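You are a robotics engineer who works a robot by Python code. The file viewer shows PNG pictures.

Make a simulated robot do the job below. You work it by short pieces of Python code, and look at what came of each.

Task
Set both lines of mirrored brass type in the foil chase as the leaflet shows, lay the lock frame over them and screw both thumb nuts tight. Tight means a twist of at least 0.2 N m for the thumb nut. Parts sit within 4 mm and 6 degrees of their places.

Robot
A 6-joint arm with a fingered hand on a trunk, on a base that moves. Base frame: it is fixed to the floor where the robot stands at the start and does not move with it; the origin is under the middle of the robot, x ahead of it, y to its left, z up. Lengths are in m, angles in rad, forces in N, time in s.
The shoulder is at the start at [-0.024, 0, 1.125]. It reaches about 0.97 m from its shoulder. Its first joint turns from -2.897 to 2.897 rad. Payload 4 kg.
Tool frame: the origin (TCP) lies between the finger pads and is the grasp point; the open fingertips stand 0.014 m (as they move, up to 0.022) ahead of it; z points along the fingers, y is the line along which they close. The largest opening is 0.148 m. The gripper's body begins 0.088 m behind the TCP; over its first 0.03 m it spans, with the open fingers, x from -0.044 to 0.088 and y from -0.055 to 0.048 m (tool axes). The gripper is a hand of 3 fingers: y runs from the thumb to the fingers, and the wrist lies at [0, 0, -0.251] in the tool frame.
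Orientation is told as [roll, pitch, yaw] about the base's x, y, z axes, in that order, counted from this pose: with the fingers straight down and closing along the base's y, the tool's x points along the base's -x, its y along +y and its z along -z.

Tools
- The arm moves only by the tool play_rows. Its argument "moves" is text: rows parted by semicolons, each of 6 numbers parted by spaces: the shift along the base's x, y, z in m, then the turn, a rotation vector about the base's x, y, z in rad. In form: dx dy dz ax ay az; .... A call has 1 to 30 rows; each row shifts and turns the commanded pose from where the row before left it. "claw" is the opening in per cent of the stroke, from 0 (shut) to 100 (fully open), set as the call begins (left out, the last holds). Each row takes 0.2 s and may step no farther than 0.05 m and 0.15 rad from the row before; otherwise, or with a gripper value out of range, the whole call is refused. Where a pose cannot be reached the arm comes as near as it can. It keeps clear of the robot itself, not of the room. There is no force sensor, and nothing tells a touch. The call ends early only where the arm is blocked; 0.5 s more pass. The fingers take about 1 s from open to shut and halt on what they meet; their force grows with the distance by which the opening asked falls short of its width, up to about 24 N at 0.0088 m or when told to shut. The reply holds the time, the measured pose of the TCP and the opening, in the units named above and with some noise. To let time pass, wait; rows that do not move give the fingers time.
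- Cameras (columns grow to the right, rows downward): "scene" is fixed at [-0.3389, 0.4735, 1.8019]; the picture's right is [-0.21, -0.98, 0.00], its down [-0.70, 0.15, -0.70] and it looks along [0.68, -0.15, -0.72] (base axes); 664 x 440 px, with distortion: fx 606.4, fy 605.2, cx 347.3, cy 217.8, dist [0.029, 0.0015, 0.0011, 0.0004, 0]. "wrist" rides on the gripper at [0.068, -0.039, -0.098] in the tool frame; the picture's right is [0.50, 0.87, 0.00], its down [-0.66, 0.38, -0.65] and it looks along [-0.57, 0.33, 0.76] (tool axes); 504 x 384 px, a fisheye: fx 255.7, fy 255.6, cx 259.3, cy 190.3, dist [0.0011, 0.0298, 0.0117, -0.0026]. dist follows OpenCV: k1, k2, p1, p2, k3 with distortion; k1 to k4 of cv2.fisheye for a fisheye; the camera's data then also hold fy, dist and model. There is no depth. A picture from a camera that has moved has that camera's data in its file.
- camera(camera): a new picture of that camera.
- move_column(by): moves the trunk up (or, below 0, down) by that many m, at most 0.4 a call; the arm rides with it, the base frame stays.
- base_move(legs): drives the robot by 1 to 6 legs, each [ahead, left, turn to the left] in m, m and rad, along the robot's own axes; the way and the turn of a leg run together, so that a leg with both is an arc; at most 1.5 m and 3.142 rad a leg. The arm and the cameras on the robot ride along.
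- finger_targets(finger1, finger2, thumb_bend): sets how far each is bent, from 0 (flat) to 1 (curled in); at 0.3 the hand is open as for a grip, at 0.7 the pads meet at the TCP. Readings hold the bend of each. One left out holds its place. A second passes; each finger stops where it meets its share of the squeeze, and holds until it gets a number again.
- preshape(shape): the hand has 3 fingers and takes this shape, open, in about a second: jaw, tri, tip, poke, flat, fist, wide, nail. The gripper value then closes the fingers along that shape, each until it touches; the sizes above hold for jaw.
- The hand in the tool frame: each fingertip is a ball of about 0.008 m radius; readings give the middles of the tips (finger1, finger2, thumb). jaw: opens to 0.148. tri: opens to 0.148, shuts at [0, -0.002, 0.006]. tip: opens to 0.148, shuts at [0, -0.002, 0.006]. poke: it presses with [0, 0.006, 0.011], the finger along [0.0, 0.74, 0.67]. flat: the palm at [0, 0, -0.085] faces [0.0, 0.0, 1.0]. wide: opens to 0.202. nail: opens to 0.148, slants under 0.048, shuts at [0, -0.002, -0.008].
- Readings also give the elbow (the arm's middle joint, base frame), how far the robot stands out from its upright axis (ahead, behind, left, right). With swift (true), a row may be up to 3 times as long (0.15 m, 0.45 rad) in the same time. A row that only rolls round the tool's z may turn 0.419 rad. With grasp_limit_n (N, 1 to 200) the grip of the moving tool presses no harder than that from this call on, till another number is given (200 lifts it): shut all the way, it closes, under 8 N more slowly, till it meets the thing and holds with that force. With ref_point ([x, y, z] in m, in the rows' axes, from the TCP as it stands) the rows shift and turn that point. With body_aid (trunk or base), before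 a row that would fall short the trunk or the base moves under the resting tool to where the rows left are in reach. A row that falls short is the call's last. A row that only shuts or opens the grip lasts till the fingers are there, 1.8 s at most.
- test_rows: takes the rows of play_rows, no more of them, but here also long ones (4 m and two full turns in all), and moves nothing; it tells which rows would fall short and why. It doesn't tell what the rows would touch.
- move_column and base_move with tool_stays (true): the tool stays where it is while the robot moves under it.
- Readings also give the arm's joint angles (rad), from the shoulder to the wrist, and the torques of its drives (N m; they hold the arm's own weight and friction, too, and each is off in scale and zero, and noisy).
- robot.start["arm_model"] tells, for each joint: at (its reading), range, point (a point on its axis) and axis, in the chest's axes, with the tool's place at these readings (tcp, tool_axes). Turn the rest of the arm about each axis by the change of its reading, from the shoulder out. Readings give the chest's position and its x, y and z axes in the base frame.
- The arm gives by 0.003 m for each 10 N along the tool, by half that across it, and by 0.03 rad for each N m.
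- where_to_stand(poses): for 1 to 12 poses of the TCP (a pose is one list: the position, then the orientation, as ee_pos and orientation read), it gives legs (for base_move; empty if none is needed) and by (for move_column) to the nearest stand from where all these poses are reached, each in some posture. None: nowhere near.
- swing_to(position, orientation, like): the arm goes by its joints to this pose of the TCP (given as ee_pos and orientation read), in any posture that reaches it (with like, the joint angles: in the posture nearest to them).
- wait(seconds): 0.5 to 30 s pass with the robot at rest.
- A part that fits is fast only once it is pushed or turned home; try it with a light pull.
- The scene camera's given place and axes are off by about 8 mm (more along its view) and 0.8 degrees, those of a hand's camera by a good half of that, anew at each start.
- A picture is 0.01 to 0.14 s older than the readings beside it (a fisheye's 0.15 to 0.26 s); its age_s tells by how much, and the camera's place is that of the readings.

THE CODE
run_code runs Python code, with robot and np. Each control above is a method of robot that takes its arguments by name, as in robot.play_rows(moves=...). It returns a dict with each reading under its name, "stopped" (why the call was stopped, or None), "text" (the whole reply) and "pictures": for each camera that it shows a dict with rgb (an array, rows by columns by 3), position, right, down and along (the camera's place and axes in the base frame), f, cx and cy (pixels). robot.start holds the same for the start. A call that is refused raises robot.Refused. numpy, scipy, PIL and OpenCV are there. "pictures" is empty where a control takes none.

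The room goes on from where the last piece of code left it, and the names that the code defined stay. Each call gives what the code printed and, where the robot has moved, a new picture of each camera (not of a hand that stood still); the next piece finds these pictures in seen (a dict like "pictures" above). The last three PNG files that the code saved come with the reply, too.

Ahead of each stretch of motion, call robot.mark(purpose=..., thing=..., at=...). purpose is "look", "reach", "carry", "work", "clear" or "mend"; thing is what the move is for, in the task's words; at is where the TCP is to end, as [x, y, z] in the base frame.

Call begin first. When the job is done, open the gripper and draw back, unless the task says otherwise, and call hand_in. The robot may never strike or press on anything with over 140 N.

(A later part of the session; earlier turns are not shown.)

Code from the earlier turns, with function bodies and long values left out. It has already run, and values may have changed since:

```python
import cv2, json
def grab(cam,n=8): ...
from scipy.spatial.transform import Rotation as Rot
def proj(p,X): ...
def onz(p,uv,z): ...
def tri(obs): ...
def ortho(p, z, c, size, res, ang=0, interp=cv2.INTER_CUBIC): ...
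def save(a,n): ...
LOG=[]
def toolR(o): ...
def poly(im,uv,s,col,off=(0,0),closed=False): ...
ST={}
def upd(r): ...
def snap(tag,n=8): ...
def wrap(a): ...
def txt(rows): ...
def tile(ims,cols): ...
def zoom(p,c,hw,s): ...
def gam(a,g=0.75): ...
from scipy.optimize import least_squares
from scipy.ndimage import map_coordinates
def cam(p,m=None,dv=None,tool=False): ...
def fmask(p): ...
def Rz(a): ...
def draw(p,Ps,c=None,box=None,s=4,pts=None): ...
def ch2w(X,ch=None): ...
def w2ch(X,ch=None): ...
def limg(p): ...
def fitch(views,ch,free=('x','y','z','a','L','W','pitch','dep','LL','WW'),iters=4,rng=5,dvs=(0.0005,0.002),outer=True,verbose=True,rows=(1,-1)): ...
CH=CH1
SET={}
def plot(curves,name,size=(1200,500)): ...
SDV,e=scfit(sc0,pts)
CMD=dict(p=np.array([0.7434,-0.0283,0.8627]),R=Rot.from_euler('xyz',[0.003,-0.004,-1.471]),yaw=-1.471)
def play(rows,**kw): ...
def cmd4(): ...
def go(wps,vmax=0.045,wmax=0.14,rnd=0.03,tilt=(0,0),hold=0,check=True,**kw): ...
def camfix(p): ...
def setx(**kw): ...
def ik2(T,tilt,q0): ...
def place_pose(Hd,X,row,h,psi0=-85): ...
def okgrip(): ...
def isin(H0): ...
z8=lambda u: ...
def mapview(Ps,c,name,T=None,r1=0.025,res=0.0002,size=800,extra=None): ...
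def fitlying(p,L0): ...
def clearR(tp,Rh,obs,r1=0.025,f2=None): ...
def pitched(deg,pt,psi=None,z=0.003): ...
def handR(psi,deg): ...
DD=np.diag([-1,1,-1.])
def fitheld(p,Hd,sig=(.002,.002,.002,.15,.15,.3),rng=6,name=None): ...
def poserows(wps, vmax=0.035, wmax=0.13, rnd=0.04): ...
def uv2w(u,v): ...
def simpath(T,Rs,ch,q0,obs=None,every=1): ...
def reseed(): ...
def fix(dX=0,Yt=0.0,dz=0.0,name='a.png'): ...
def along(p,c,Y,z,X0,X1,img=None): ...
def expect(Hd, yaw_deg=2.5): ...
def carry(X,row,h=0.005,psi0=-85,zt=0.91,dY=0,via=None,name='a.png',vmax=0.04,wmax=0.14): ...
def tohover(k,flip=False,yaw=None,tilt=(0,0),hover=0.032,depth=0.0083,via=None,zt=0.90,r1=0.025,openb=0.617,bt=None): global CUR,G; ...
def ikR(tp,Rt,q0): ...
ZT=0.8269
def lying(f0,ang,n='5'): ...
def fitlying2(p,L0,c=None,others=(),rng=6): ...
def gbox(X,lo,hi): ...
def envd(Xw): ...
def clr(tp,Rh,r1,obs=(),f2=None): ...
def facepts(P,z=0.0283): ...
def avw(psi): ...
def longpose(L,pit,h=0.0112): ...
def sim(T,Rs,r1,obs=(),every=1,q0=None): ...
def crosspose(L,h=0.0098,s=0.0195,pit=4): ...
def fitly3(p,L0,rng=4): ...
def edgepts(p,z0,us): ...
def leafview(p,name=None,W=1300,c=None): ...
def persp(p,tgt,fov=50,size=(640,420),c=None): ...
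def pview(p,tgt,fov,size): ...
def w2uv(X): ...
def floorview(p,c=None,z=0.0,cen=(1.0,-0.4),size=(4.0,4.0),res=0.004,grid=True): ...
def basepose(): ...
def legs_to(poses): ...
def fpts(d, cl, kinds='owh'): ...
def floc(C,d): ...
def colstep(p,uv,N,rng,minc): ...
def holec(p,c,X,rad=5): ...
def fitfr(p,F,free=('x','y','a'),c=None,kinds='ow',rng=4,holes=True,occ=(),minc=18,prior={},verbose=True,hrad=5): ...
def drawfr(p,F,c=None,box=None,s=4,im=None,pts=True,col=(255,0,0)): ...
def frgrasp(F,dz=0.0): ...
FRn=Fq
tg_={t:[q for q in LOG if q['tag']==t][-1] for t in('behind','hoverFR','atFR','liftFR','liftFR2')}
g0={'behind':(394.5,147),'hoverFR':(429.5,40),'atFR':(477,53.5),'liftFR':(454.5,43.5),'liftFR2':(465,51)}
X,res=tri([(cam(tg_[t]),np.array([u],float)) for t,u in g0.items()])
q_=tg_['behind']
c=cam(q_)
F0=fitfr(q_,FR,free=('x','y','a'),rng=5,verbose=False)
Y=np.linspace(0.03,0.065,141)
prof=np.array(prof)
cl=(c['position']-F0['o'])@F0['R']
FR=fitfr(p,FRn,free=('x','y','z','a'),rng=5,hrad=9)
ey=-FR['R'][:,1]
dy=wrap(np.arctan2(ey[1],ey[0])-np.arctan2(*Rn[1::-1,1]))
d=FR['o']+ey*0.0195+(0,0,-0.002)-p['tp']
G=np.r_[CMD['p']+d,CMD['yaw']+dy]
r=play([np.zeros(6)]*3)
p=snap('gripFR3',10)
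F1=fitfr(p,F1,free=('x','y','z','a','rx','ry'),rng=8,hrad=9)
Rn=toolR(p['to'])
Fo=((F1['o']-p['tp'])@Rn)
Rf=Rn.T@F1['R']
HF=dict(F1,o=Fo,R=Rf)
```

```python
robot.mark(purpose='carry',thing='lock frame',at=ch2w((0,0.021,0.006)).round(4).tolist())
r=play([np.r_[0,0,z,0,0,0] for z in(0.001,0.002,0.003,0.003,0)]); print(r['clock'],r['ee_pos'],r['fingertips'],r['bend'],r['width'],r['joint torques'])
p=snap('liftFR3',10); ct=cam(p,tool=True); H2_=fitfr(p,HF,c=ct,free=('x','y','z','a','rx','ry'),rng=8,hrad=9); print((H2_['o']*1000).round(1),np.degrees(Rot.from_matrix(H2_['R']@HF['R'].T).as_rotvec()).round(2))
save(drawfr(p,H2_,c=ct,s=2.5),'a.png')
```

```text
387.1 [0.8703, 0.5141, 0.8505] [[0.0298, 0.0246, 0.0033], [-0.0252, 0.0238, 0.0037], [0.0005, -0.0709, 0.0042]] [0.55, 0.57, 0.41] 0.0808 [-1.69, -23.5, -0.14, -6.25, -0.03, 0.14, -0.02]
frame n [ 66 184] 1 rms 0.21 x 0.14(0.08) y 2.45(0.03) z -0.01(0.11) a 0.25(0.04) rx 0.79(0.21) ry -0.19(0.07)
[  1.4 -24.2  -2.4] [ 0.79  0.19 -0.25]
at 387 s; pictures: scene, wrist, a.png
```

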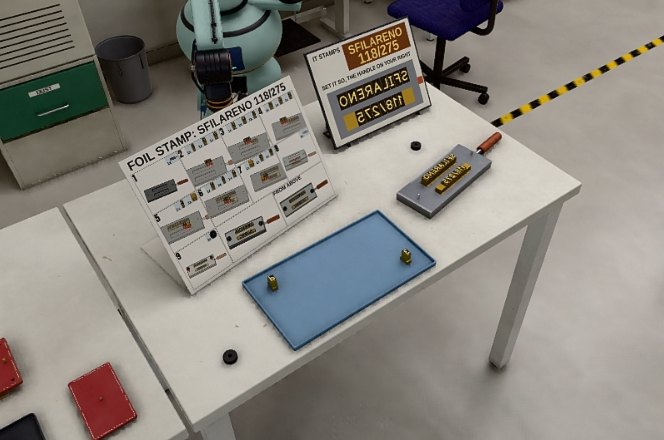

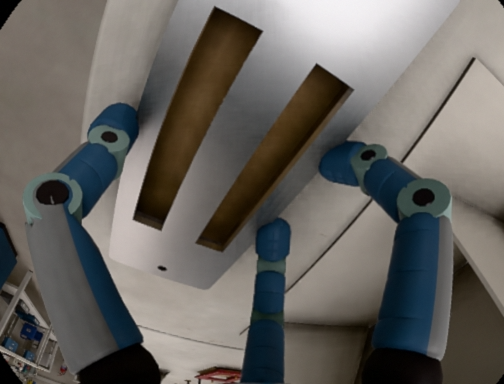

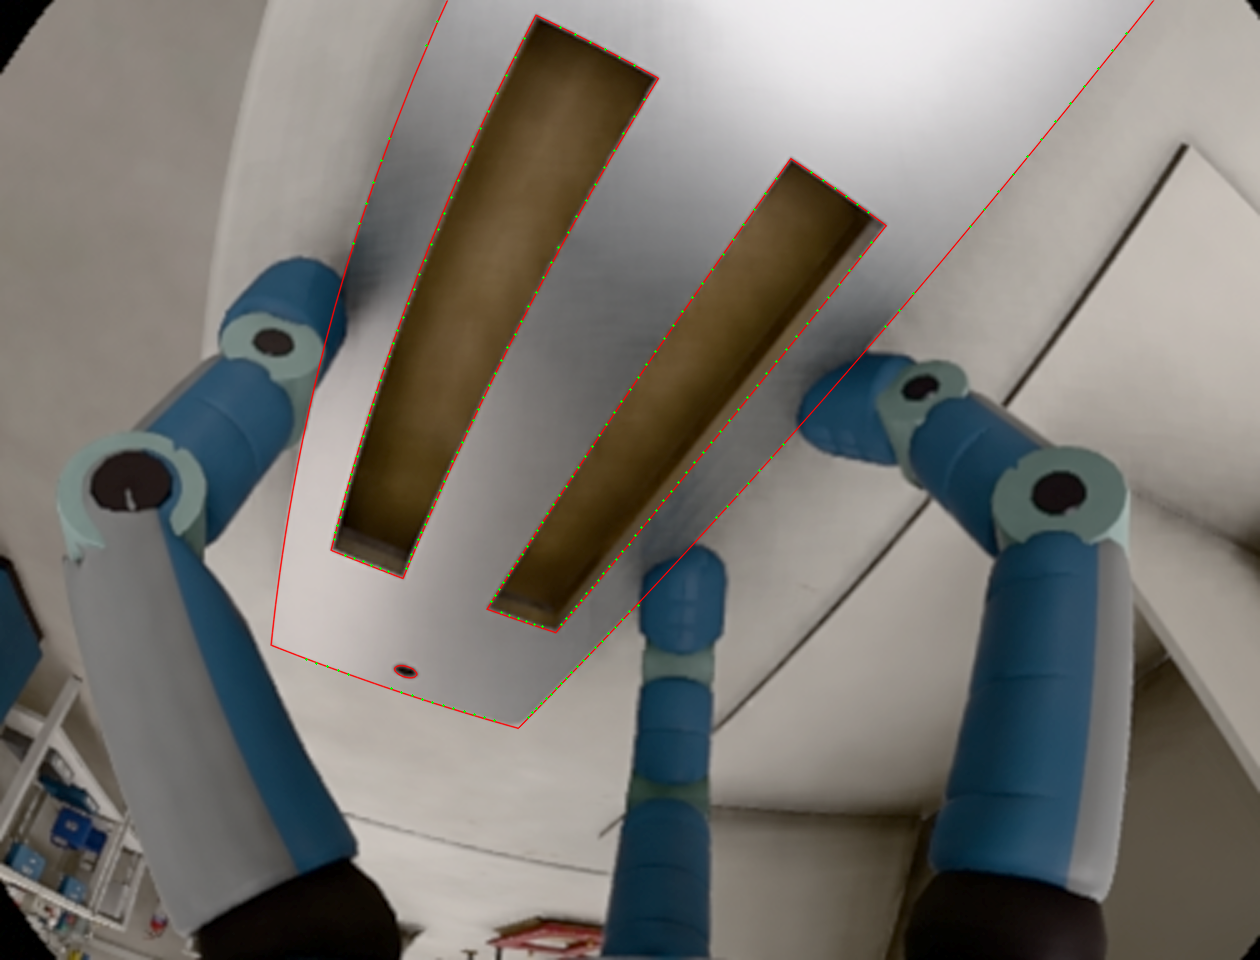

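```python
HF=H2_
r=play([np.r_[0,0,z,0,0,0] for z in(0.002,0.003,0.004,0.004,0.004,0.004,0.004,0.003,0.002,0)]); print(r['clock'],r['ee_pos'],r['fingertips'],r['bend'],r['width'],r['joint torques'])
p=snap('liftFR4',10); H2_=fitfr(p,HF,c=ct,free=('x','y','z','a','rx','ry'),rng=6,hrad=9); print((H2_['o']*1000).round(1),np.degrees(Rot.from_matrix(H2_['R']@HF['R'].T).as_rotvec()).round(2))
save(drawfr(p,H2_,c=ct,s=2.5),'a.png')
```

```text
389.2 [0.8704, 0.5146, 0.8811] [[0.0298, 0.0246, 0.0033], [-0.0252, 0.0238, 0.0037], [0.0005, -0.0709, 0.0042]] [0.55, 0.57, 0.41] 0.0808 [-1.61, -23.27, -0.15, -6.44, -0.05, 0.14, 0.0]
frame n [ 64 165] 1 rms 0.28 x 0.06(0.08) y 0.03(0.04) z 0.10(0.11) a 0.03(0.04) rx 0.34(0.21) ry -0.02(0.07)
[  1.5 -24.3  -2.5] [ 0.34  0.02 -0.03]
at 389 s; pictures: scene, wrist, a.png
```

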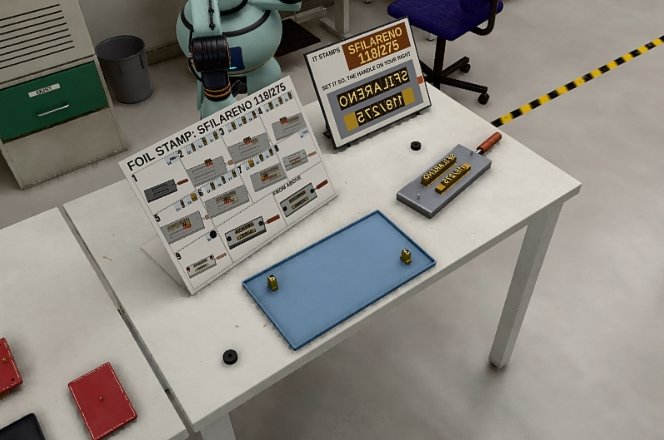

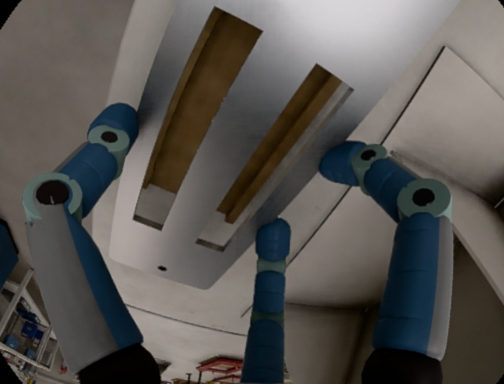

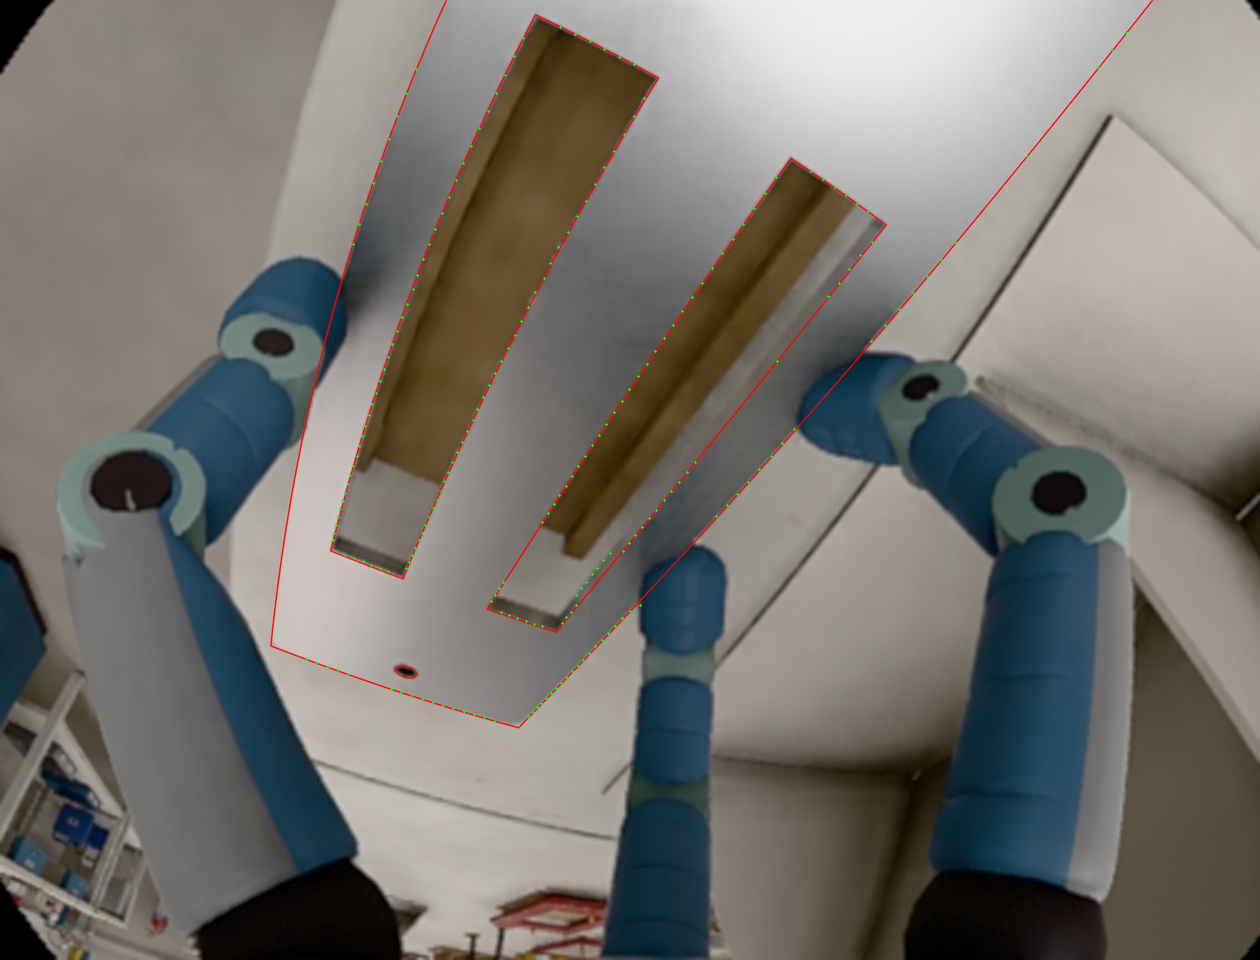

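```python
HF=H2_
bp,hd=basepose(); tvl=np.r_[bp+0.38*np.array([np.cos(hd),np.sin(hd)]),1.13,0]; tvl[3]=CMD['yaw']+wrap(hd-np.radians(80)-CMD['yaw'])
c=cmd4(); r=go([np.r_[c[:2]+uv2w(0.03,0),0.96,c[3]],tvl],vmax=0.032,wmax=0.1,rnd=0.05)
p=snap('travelFR',6); H2_=fitfr(p,HF,c=ct,free=('x','y','z','a','rx','ry'),rng=4,hrad=9,holes=False); print((H2_['o']*1000).round(1),r['stands out'])
assert np.linalg.norm(H2_['o']-HF['o'])<0.0015
L=legs_to([(1.565,-0.60,85),(1.30,-0.975,30),(0.95,-1.03,10)]); print(L)
r=upd(robot.base_move(legs=L)); print(r['stopped'],r['clock'],w2uv(np.r_[r['robot x, y, heading'][:2],0]).round(3),np.degrees(r['robot x, y, heading'][2]-0.436),r['fingertips'])
p=snap('laneFR',6); H2_=fitfr(p,HF,c=ct,free=('x','y','z','a','rx','ry'),rng=4,hrad=9,holes=False); print((H2_['o']*1000).round(1))
```

```text
t 392.2 pos [1.0892, 0.6057, 1.1312] ori [-0.001, 0.004, 1.435] read-cmd [-0.2  1.6  1.2] q [  0.  -2. 109.   0.  65. -10.]
frame n [ 63 169] 0 rms 0.43 x 0.07(0.08) y 0.22(0.05) z -0.22(0.12) a 0.24(0.06) rx -0.05(0.24) ry -0.10(0.09)
[  1.6 -24.5  -2.3] [0.437, 0.278, 0.34, 0.26]
[[-0.432, 0.1217, -0.9175], [-0.4768, 0.0229, -0.9599], [-0.3495, 0.0684, -0.3491]]
None 399.7 [ 0.944 -1.019  0.   ] 8.537071147449264 [[0.03, 0.0227, 0.0051], [-0.0257, 0.0232, 0.004], [0.0002, -0.0711, 0.0038]]
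frame n [ 58 173] 0 rms 0.33 x 0.10(0.08) y 0.12(0.04) z 0.02(0.12) a 0.23(0.05) rx 0.35(0.24) ry -0.16(0.09)
[  1.6 -24.4  -2.6]
at 400 s; pictures: scene, wrist
```

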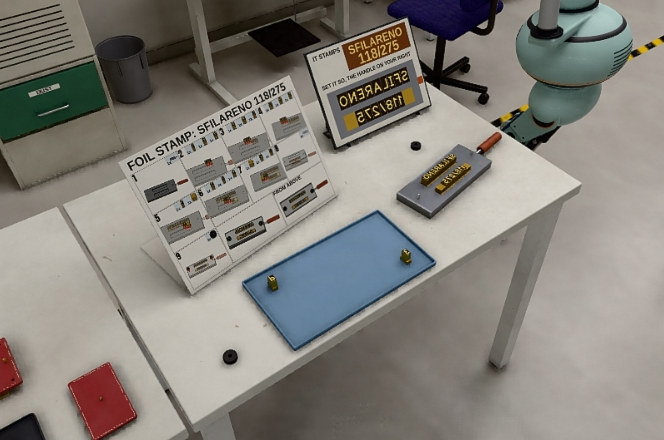

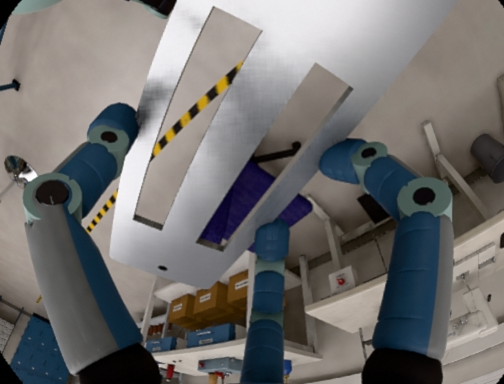

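```python
reseed(); bp,hd=basepose()
NUT={'R':np.array([0.837,0.038]),'L':np.array([0.30,0.56])}
sc=grab('scene',20); sc['dv']=SDV; scc=cam(sc)
NUT['R']=onz(scc,np.array([[415.5,145.]]),ZT+0.008)[:2]; NUT['L']=onz(scc,np.array([[230,356.]]),ZT+0.008)[:2]; print(NUT,[w2uv(np.r_[x,0]).round(3) for x in NUT.values()])
for (u,v,h) in((0.185,-0.12,15),(0.185,-0.10,25)):
    w=uv2w(u,v); hw=0.436+np.radians(h)
    for nm,X in(('L',NUT['L']),('R',NUT['R']),('sL',ch2w((-.108,0,0))[:2]),('sR',ch2w((.108,0,0))[:2])):
        rel=Rz(-hw)[:2,:2]@(X-w); T=np.r_[bp+Rz(hd)[:2,:2]@rel,0.84]; d=T-CMD['p']
        print(u,v,h,nm,rel.round(2),robot.test_rows(moves=txt([np.r_[d[:2],-0.15,0,0,0],np.r_[0,0,d[2]+0.15,0,0,0]]))['text'].split('\n')[0][:150])
save(np.hstack([gam(zoom(sc,(415.5,145),14,20)),gam(zoom(sc,(230,356),14,20))]),'a.png')
```

```text
{'R': array([0.83770333, 0.04082573]), 'L': array([0.30284595, 0.55521185])} [array([ 0.777, -0.317,  0.   ]), array([0.509, 0.375, 0.   ])]
0.185 -0.12 15 L [0.44 0.39] every row is in reach
0.185 -0.12 15 R [ 0.52 -0.34] every row is in reach
0.185 -0.12 15 sL [ 0.4  -0.16] every row is in reach
0.185 -0.12 15 sR [ 0.38 -0.38] every row is in reach
0.185 -0.1 25 L [0.49 0.29] every row is in reach
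0.185 -0.1 25 R [ 0.44 -0.45] every row is in reach
0.185 -0.1 25 sL [ 0.36 -0.25] every row is in reach
0.185 -0.1 25 sR [ 0.3  -0.46] every row is in reach
at 400 s; pictures: scene, wrist, a.png
```

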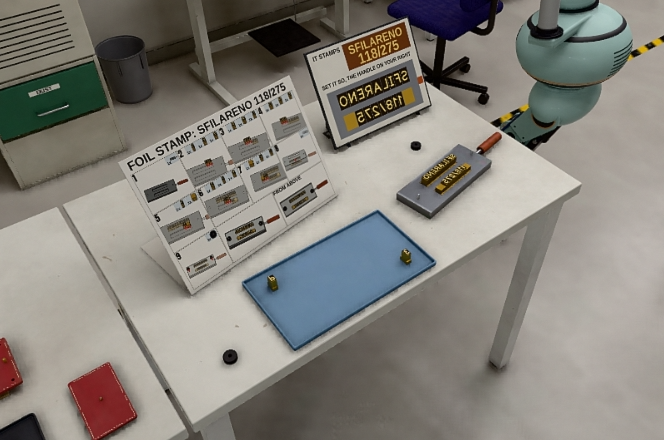

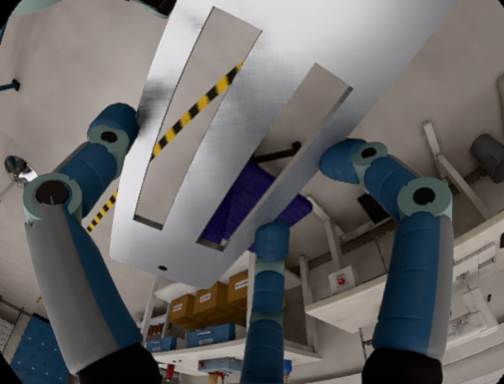

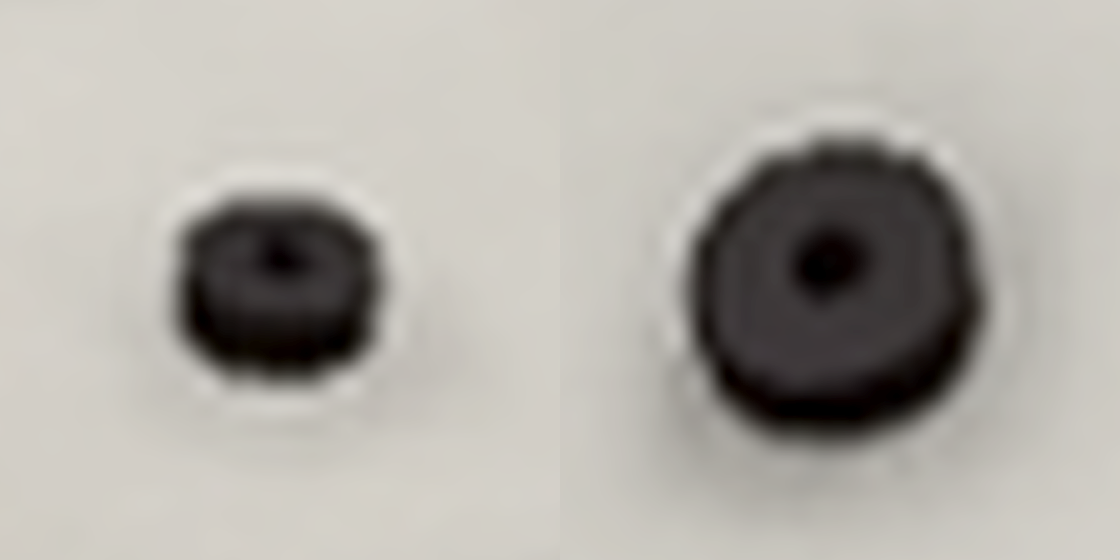

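```python
L=legs_to([(0.30,-1.02,0),(0.0,-0.72,3),(0.175,-0.12,12)]); print(L)
r=upd(robot.base_move(legs=L)); print(r['stopped'],r['clock'],w2uv(np.r_[r['robot x, y, heading'][:2],0]).round(3),np.degrees(r['robot x, y, heading'][2]-0.436),r['fingertips'],r['ee_pos'],r['orientation'])
p=snap('frontFR',6); H2_=fitfr(p,HF,c=ct,free=('x','y','z','a','rx','ry'),rng=4,hrad=9,holes=False); print((H2_['o']*1000).round(1))
reseed(); SH=np.array(ST['chest position'][:2])+0.03*np.array(ST['chest axes'][0][:2])
```

```text
[[-0.6433, 0.047, -0.149], [-0.2921, 0.3078, 0.0524], [0.2521, 0.5726, 0.1571]]
None 411.4 [ 0.177 -0.13   0.   ] 11.974817918234207 [[0.03, 0.0227, 0.0051], [-0.0257, 0.0232, 0.004], [0.0002, -0.0711, 0.0038]] [0.5172, 0.189, 1.1311] [-0.002, -0.004, -0.754]
frame n [ 69 176] 0 rms 0.31 x 0.10(0.08) y 0.23(0.04) z -0.11(0.11) a 0.29(0.05) rx 0.01(0.23) ry -0.09(0.08)
[  1.6 -24.5  -2.4]
at 411 s; pictures: scene, wrist
```

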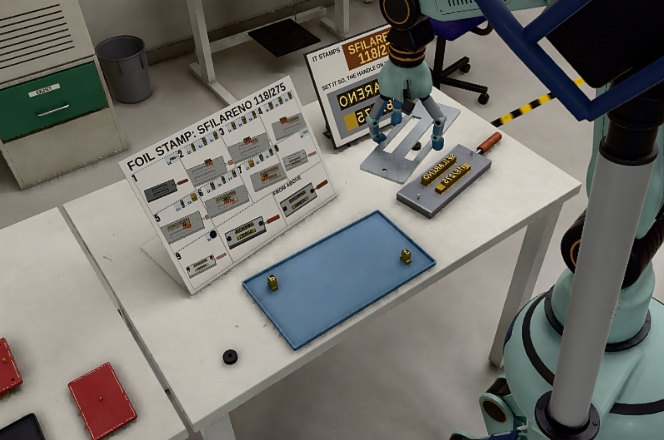

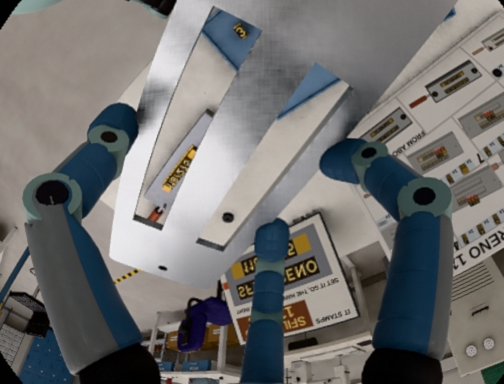

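```python
def last(t,i=-1): return [q for q in LOG if q['tag']==t][i]
def cfix(q_):
    if 'ch' not in q_:
        q_.setdefault('occ',list(SET.values())); q_['ch']=fitch([q_],CH,free=('x','y','z','a'),dvs=None,rng=6,verbose=False)
    return camfix(q_)
vs=[last('relQ2'),last('low5',0),last('hover5L'),last('pinch5L')]; ims=[]
for q_ in vs:
    c=cfix(q_); u=proj(c,ch2w((-0.108,0,0.01))[None])[0]; b=(int(u[0])-20,max(0,int(u[1])-20)); print(b)
    im=gam(cv2.resize(q_['rgb'][b[1]:b[1]+40,b[0]:b[0]+40],None,fx=8,fy=8,interpolation=cv2.INTER_CUBIC))
    th=np.linspace(0,2*np.pi,30)
    for z in(0,0.02): poly(im,proj(c,ch2w(np.c_[-0.1077+0.003*np.cos(th),0.003*np.sin(th),np.full(30,z)])),8,(255,0,0),b)
    ims.append(im)
vs2=[last('relS'),last('rel1b'),last('seatQ1'),last('relF')]
for q_ in vs2:
    c=cfix(q_); u=proj(c,ch2w((0.108,0,0.01))[None])[0]; b=(int(u[0])-20,max(0,int(u[1])-20)); print(b)
    im=gam(cv2.resize(q_['rgb'][b[1]:b[1]+40,b[0]:b[0]+40],None,fx=8,fy=8,interpolation=cv2.INTER_CUBIC))
    for z in(0,0.02): poly(im,proj(c,ch2w(np.c_[0.1077+0.003*np.cos(th),0.003*np.sin(th),np.full(30,z)])),8,(255,0,0),b)
    ims.append(im)
save(tile(ims,4),'a.png')
q_=last('hoverFR'); Fq=fitfr(q_,F0,free=('x','y','z','a'),rng=7,hrad=9)
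a_=np.arctan2(Fq['R'][1,1],Fq['R'][0,1]); save(gam(ortho(cam(q_),Fq['o'][2],Fq['o']-Fq['R'][:,0]*0.1077,(0.02,0.02),0.00004,ang=a_)),'b.png')
```

```text
(287, 16)
(289, 0)
(194, 173)
(186, 221)
(209, 212)
(269, 224)
(273, 216)
(296, 8)
frame n [114 184] 1 rms 0.12 x 0.43(0.11) y -0.31(0.04) z -1.75(0.13) a 0.22(0.04)
at 411 s; pictures: a.png, b.png
```

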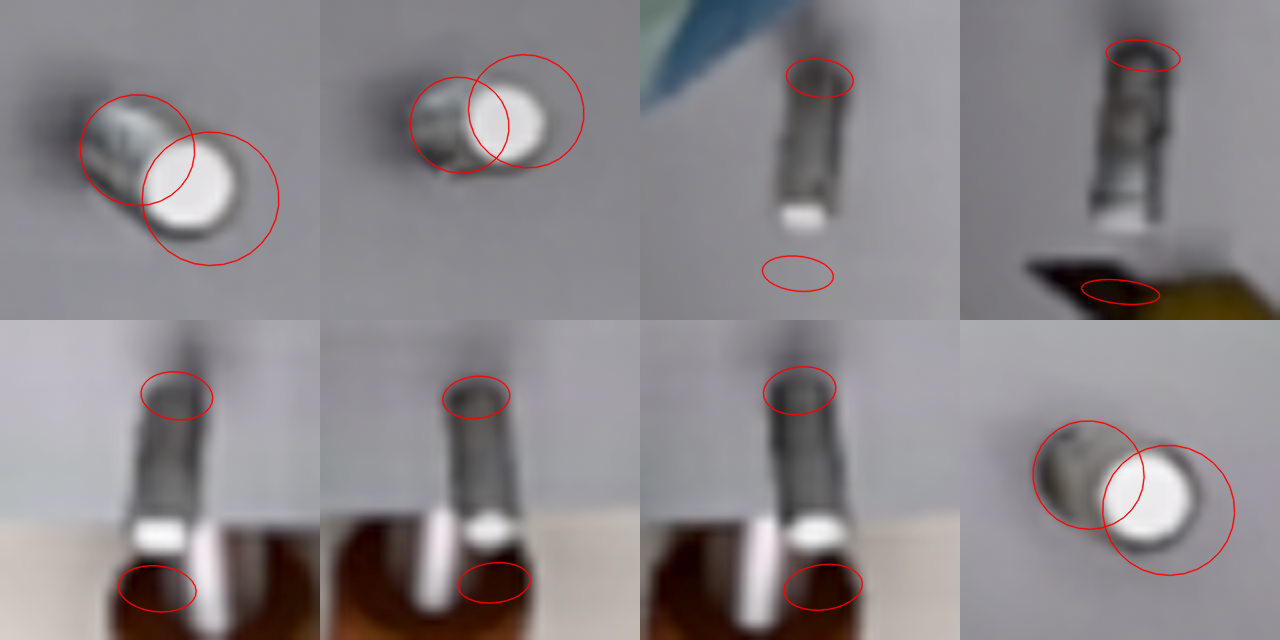

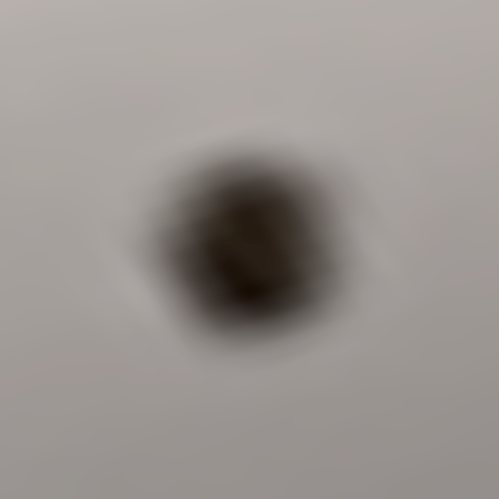

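```python
q_=last('liftFR4'); HF=fitfr(q_,HF,c=ct,free=('x','y','z','a','rx','ry'),rng=2,hrad=9); TF=0.005
print(np.degrees(Rot.from_matrix(Rz(CH['a']+np.pi/2)@HF['R'].T@DD).as_euler('xyz')))
def frpose(h,dX=0,dY=0,da=0):
    Rp=Rz(CH['a']+np.pi/2+da); Rt=Rp@HF['R'].T; T=ch2w((dX,dY,h+TF))-Rt@HF['o']; Rr=Rot.from_matrix(Rt@DD); ps=Rr.as_euler('xyz')[2]; tv=(Rr*Rot.from_euler('z',-ps)).as_rotvec()
    return np.r_[T,CMD['yaw']+wrap(ps-CMD['yaw'])],tuple(tv[:2])
T,tv=frpose(0.032); T[:3]-=(0.0008,0.0003,0.0005); print(T,tv)
robot.mark(purpose='carry',thing='lock frame',at=(T[:3]-(0,0,0.026)).round(4).tolist())
r=go([T+(0,0,0.05,0),T],vmax=0.032,wmax=0.1,rnd=0.04,tilt=tv,hold=2)
p=snap('overCH',12); H2_=fitfr(p,HF,c=ct,free=('x','y','z','a','rx','ry'),rng=3,hrad=9,holes=False)
save(draw(p,list(SET.values()),box=(90,0,420,300),s=4),'a.png')
```

```text
frame n [ 64 165] 1 rms 0.28 x 0.00(0.08) y -0.00(0.04) z 0.00(0.11) a -0.00(0.04) rx 0.01(0.21) ry -0.00(0.07)
[  0.78256827  -0.42266675 -54.64642387]
[ 0.7119274   0.02362891  0.88119492 -0.95376002] (np.float64(0.0018864860254654003), np.float64(-0.015408066962757542))
t 414.4 pos [0.713, 0.0238, 0.881] ori [0.014, -0.008, -0.956] read-cmd [ 1.1  0.2 -0.2] q [ 29.  35. 101.   6.  37. -32.]
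frame n [ 73 184] 0 rms 0.16 x 0.22(0.08) y 0.17(0.03) z -0.37(0.10) a 0.37(0.04) rx 0.05(0.20) ry 0.01(0.08)
at 414 s; pictures: scene, wrist, a.png
```

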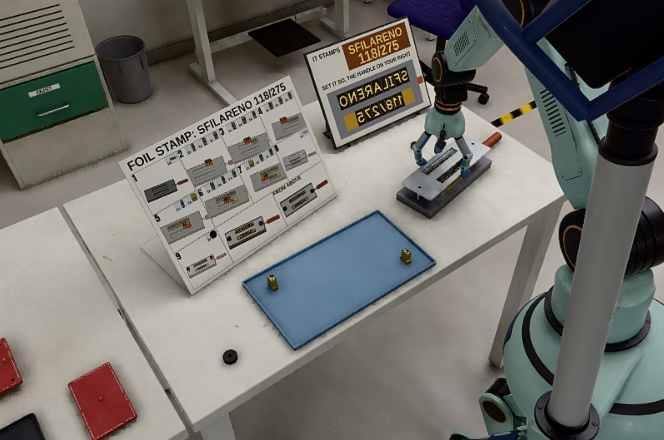

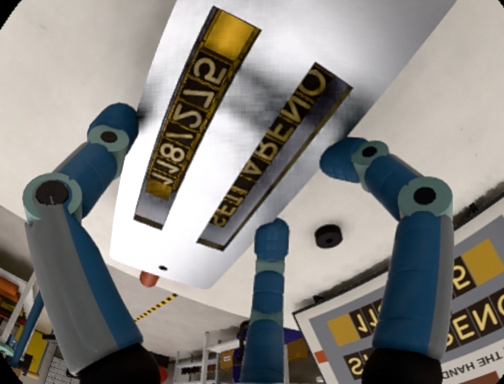

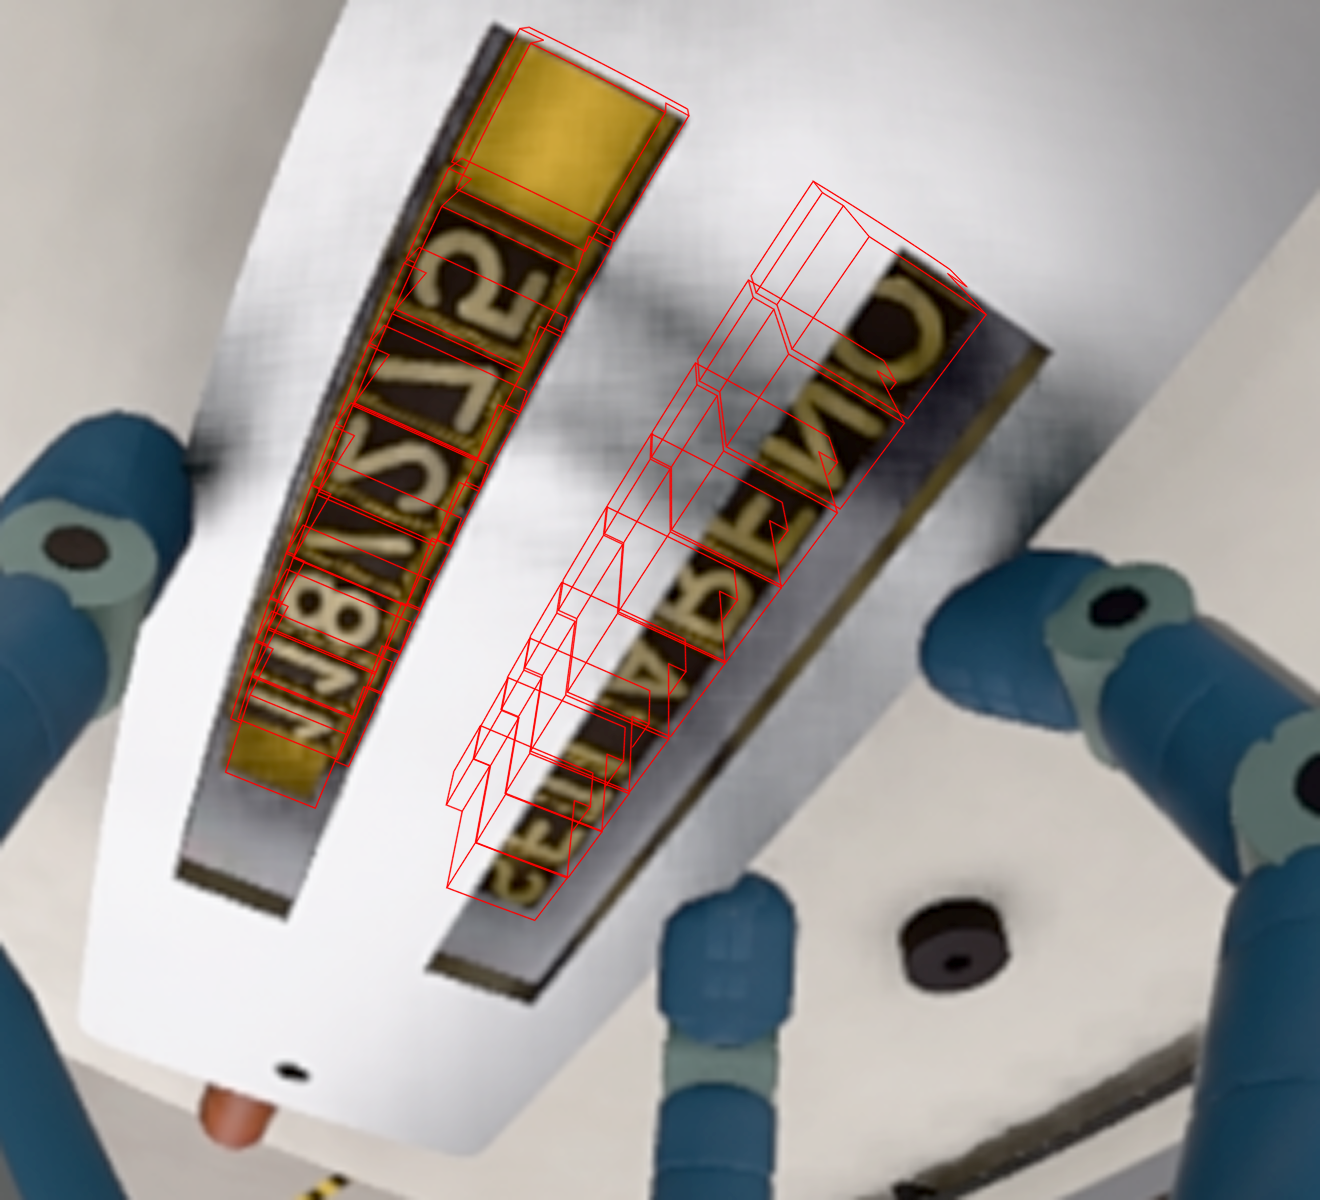

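```python
ZG=0.0193
def inwin(c,X,Fw,m=0.0008):
    o=(c['position']-Fw['o'])@Fw['R']; x=(X-Fw['o'])@Fw['R']; ok=np.ones(x.shape[:-1],bool)
    for z in(0,-TF):
        q=o+(x-o)*((z-o[2])/(x[...,2]-o[2]))[...,None]; ok&=((abs(q[...,0])<Fw['L']/2-m)&(abs(abs(q[...,1])-Fw['pitch']/2)<Fw['W']/2-m))|(x[...,2]>z)
    return ok
GX,GY=np.meshgrid(np.arange(-0.0605,0.0605,0.0002),np.r_[np.arange(-0.0209-0.0078,-0.0209+0.0079,0.0002),np.arange(0.0209-0.0078,0.0209+0.0079,0.0002)])
GP=np.stack([GX,GY,np.full_like(GX,ZG)],-1); GOK=~((GY<0)&((GX<-0.040)|(GX>0.042)))
def samp(q_,c,X):
    uv=proj(c,X); ok=(uv[...,0]>2)&(uv[...,0]<501)&(uv[...,1]>2)&(uv[...,1]<381); ui=np.clip(np.round(uv).astype(int),0,(503,383)); ok&=fmask(q_)[ui[...,1],ui[...,0]]==0
    return map_coordinates(limg(q_),[uv[...,1],uv[...,0]],order=1,mode='nearest'),ok
acc=np.zeros(GX.shape); wt=np.zeros(GX.shape)
for q_,rows_,xr in((last('relQ2'),(1,-1),-1),(last('lowQ2',0),(1,-1),-0.036),(last('rel5'),(1,-1),-1),(last('low5',0),(1,-1),-0.02),(last('rel7'),(1,-1),-0.026),(last('rel2'),(1,-1),-0.012),(last('rel/'),(1,-1),0.001),(last('rel8'),(1,-1),0.011),(last('low8',0),(1,),0),(last('low7',0),(1,),0)):
    c=cfix(q_); v,ok=samp(q_,c,ch2w(GP)); ok&=(GY>0)|((GX>xr)&(-1 in rows_)); w=ok/np.linalg.norm(ch2w(GP)-c['position'],axis=2)**4
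    m=v[ok&GOK]; v=(v-m.mean())/m.std(); acc+=v*w; wt+=w
REF=acc/np.maximum(wt,1e-9); GOK&=wt>0
def matchtype(p,Hf,verbose=True):
    c=cam(p); Rn=toolR(p['to']); Fw=dict(Hf,o=p['tp']+Rn@Hf['o'],R=Rn@Hf['R']); v=np.zeros(4)
    mk=lambda v:dict(CH,o=CH['o']+Rz(CH['a']-np.pi/2)@v[:3]*1e-3,a=CH['a']+v[3]*0.01)
    for sg in(6,3,1.2):
        ok=GOK&inwin(c,ch2w(GP,mk(v)),Fw)&samp(p,c,ch2w(GP,mk(v)))[1]; okf=ok.astype(float); B=lambda a,s:cv2.GaussianBlur(a*okf,(0,0),s)/(cv2.GaussianBlur(okf,(0,0),s)+1e-6)
        def nrm(a): a=B(a,sg)-B(a,25); return (a/np.sqrt(B(a*a,25)+1e-9))[ok][::3]
        R0=nrm(REF); s_=least_squares(lambda v:nrm(samp(p,c,ch2w(GP,mk(v)))[0])-R0,v,diff_step=None,x_scale=1.0,jac='3-point'); v=s_.x
    ch_=mk(v); X=w2ch(Fw['o'],ch_); Rr=Rz(ch_['a']+np.pi/2).T@Fw['R']; e=Rot.from_matrix(Rr).as_rotvec(); p['ch']=ch_
    if verbose: print('chase shift',v[:3].round(2),round(np.degrees(v[3]*.01),2),'ncc %.2f'%(1-np.mean(s_.fun**2)/2),'| frame X %.2f Y %.2f h %.2f yaw %.2f tilt'%(X[0]*1e3,X[1]*1e3,(X[2]-TF)*1e3,np.degrees(e[2])),np.degrees(e[:2]).round(2))
    cur=samp(p,c,ch2w(GP,ch_))[0]; cur=(cur-cur[ok].mean())/cur[ok].std(); im=np.clip(110+55*np.dstack([cur*ok,REF,REF]),0,255).astype(np.uint8)[::-1]
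    save(cv2.resize(im,None,fx=2.1,fy=2.1),'b.png')
    return X-(0,0,TF),e
HF=H2_; X,e=matchtype(p,HF)
```

```text
chase shift [-0.48 -0.82 -0.05] -0.13 ncc 0.92 | frame X 0.47 Y 0.80 h 30.98 yaw 0.37 tilt [0.03 0.04]
at 414 s; pictures: b.png
```

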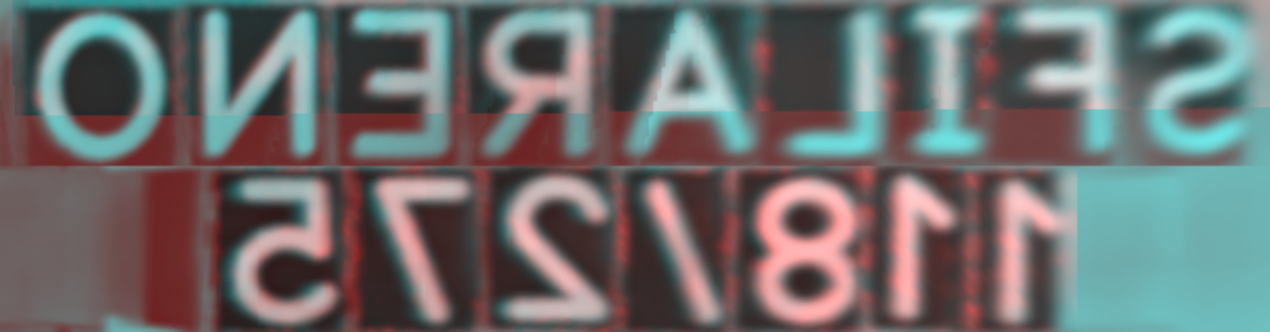

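```python
def frstep(X,e,h,n=2,gain=1.0,hold=2,name='a.png',ex=(0,0)):
    global HF,p
    off=toolR(ST['orientation'])@HF['o']; dy=-e[2]*gain if abs(e[2])>0.0015 else 0
    d=Rz(CH['a']-np.pi/2)@np.array([-X[0]*gain+ex[0],-X[1]*gain+ex[1],h-X[2]])+off-Rz(dy)@off
    w=np.array([0.65,0.35]+[0]*(n-2)); rows=[np.r_[d[:2]*w[i],d[2]/n,0,0,dy*w[i]] for i in range(n)]+[np.zeros(6)]*hold
    r=play(rows); print('t',r['clock'],r['fingertips'],r['joint torques'])
    p=snap('lowFR',12); HF=fitfr(p,HF,c=ct,free=('x','y','z','a','rx','ry'),rng=3,hrad=9,holes=False)
    save(drawfr(p,HF,c=ct,box=(90,0,420,300),s=4,pts=False),name)
    return matchtype(p,HF)
X,e=frstep(X,e,0.0222)
```

```text
t 415.3 [[0.0308, 0.0228, 0.0048], [-0.0257, 0.0232, 0.004], [0.0002, -0.0711, 0.0038]] [0.61, -20.14, -0.14, -5.37, -0.02, 0.08, -0.02]
frame n [ 67 184] 0 rms 0.16 x -0.10(0.08) y -0.02(0.04) z -0.07(0.10) a 0.02(0.04) rx -0.05(0.21) ry -0.01(0.08)
chase shift [-0.55 -0.64 -0.01] -0.08 ncc 0.93 | frame X -0.71 Y -0.48 h 21.72 yaw -0.06 tilt [-0.13  0.04]
at 415 s; pictures: scene, wrist, a.png, b.png
```

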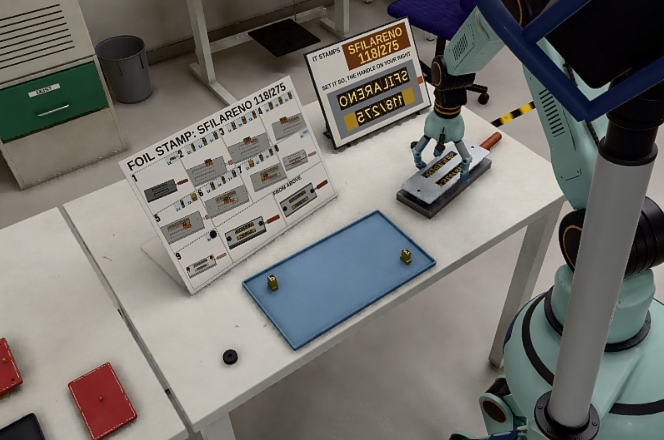

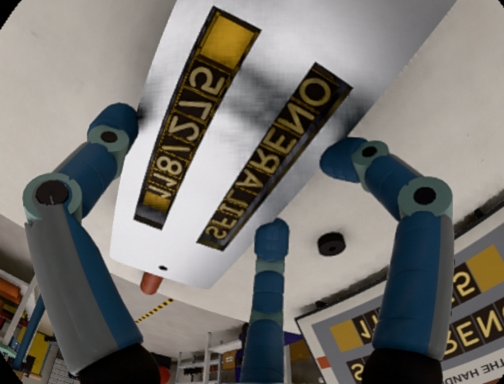

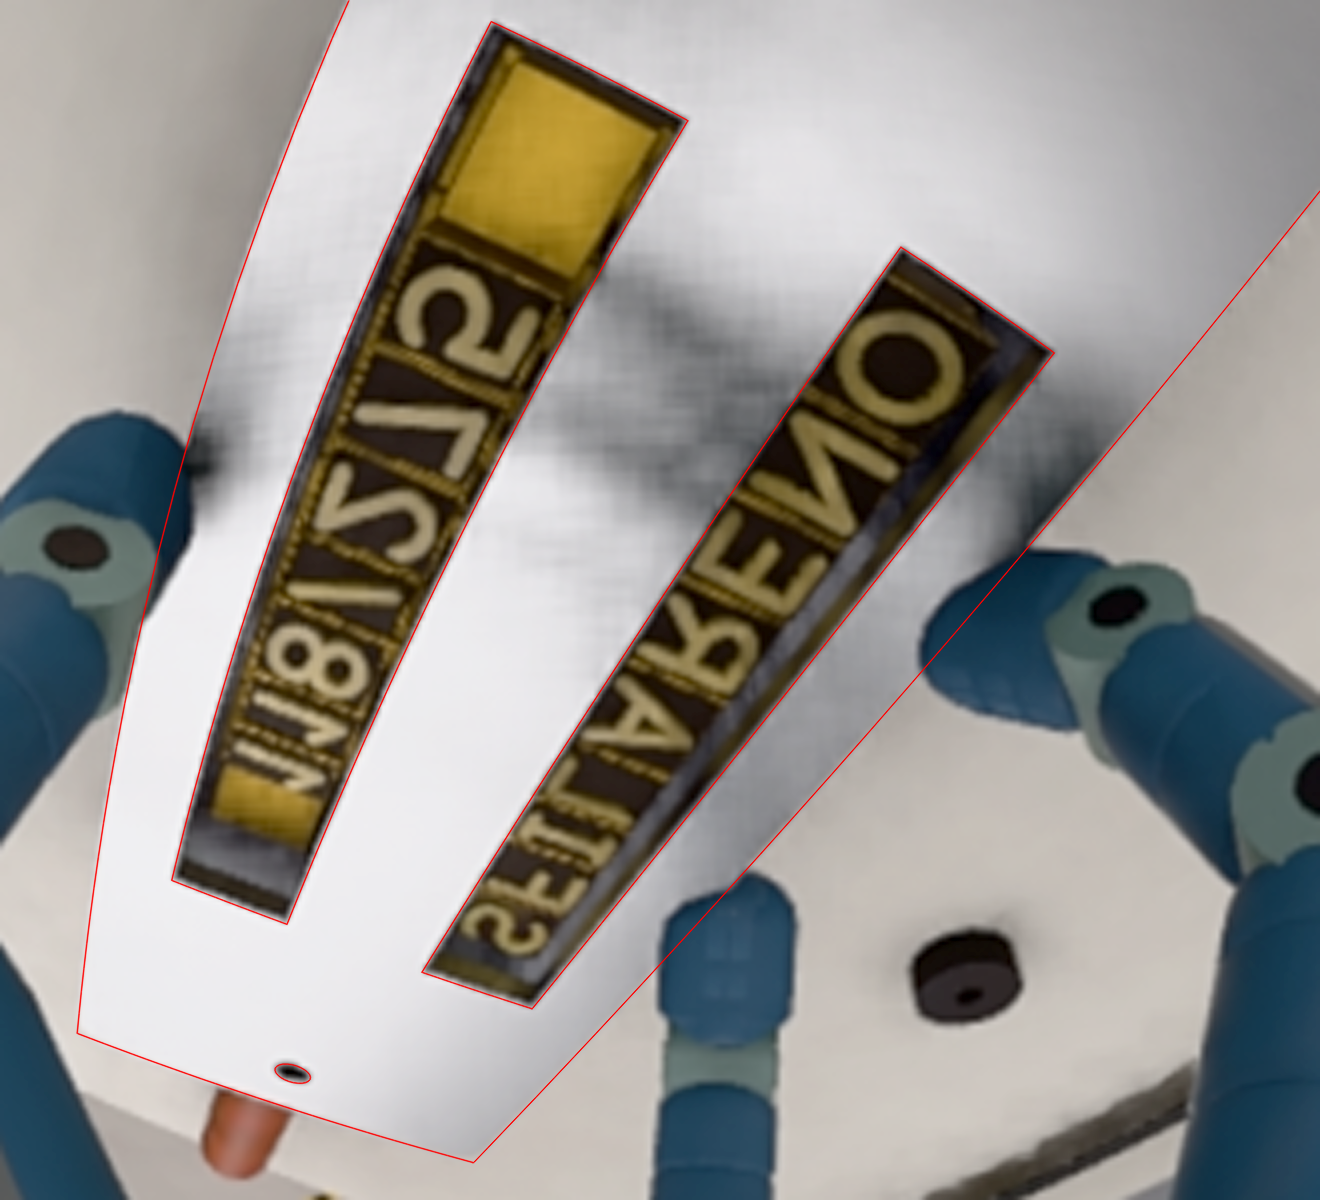

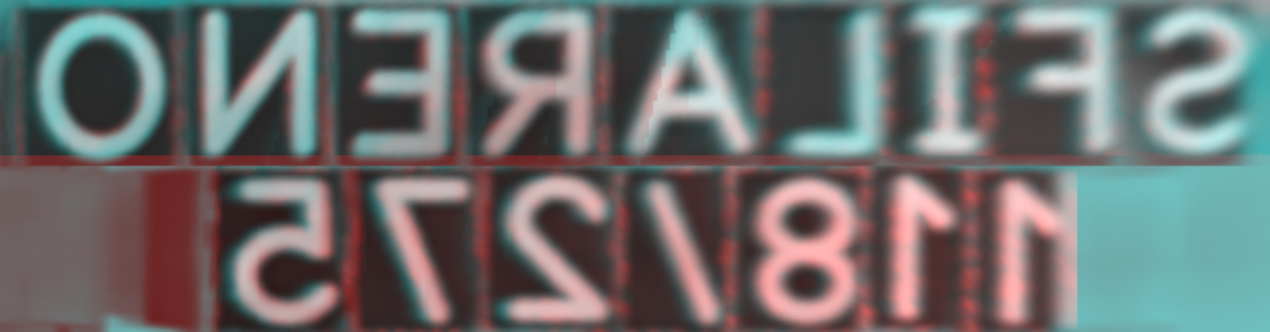

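```python
X,e=frstep(X,e,0.0158,gain=0.85)
```

```text
t 416.2 [[0.0308, 0.0228, 0.0048], [-0.0264, 0.0236, 0.004], [0.0002, -0.0711, 0.0038]] [0.33, -20.46, -0.21, -5.09, -0.04, 0.01, -0.01]
frame n [ 65 184] 0 rms 0.19 x 0.01(0.08) y -0.08(0.04) z -0.12(0.10) a 0.03(0.05) rx -0.06(0.21) ry 0.03(0.08)
chase shift [-1.54 -0.67  0.06] -0.06 ncc 0.94 | frame X -0.37 Y -0.04 h 15.84 yaw -0.05 tilt [-0.19  0.06]
at 416 s; pictures: scene, wrist, a.png, b.png
```

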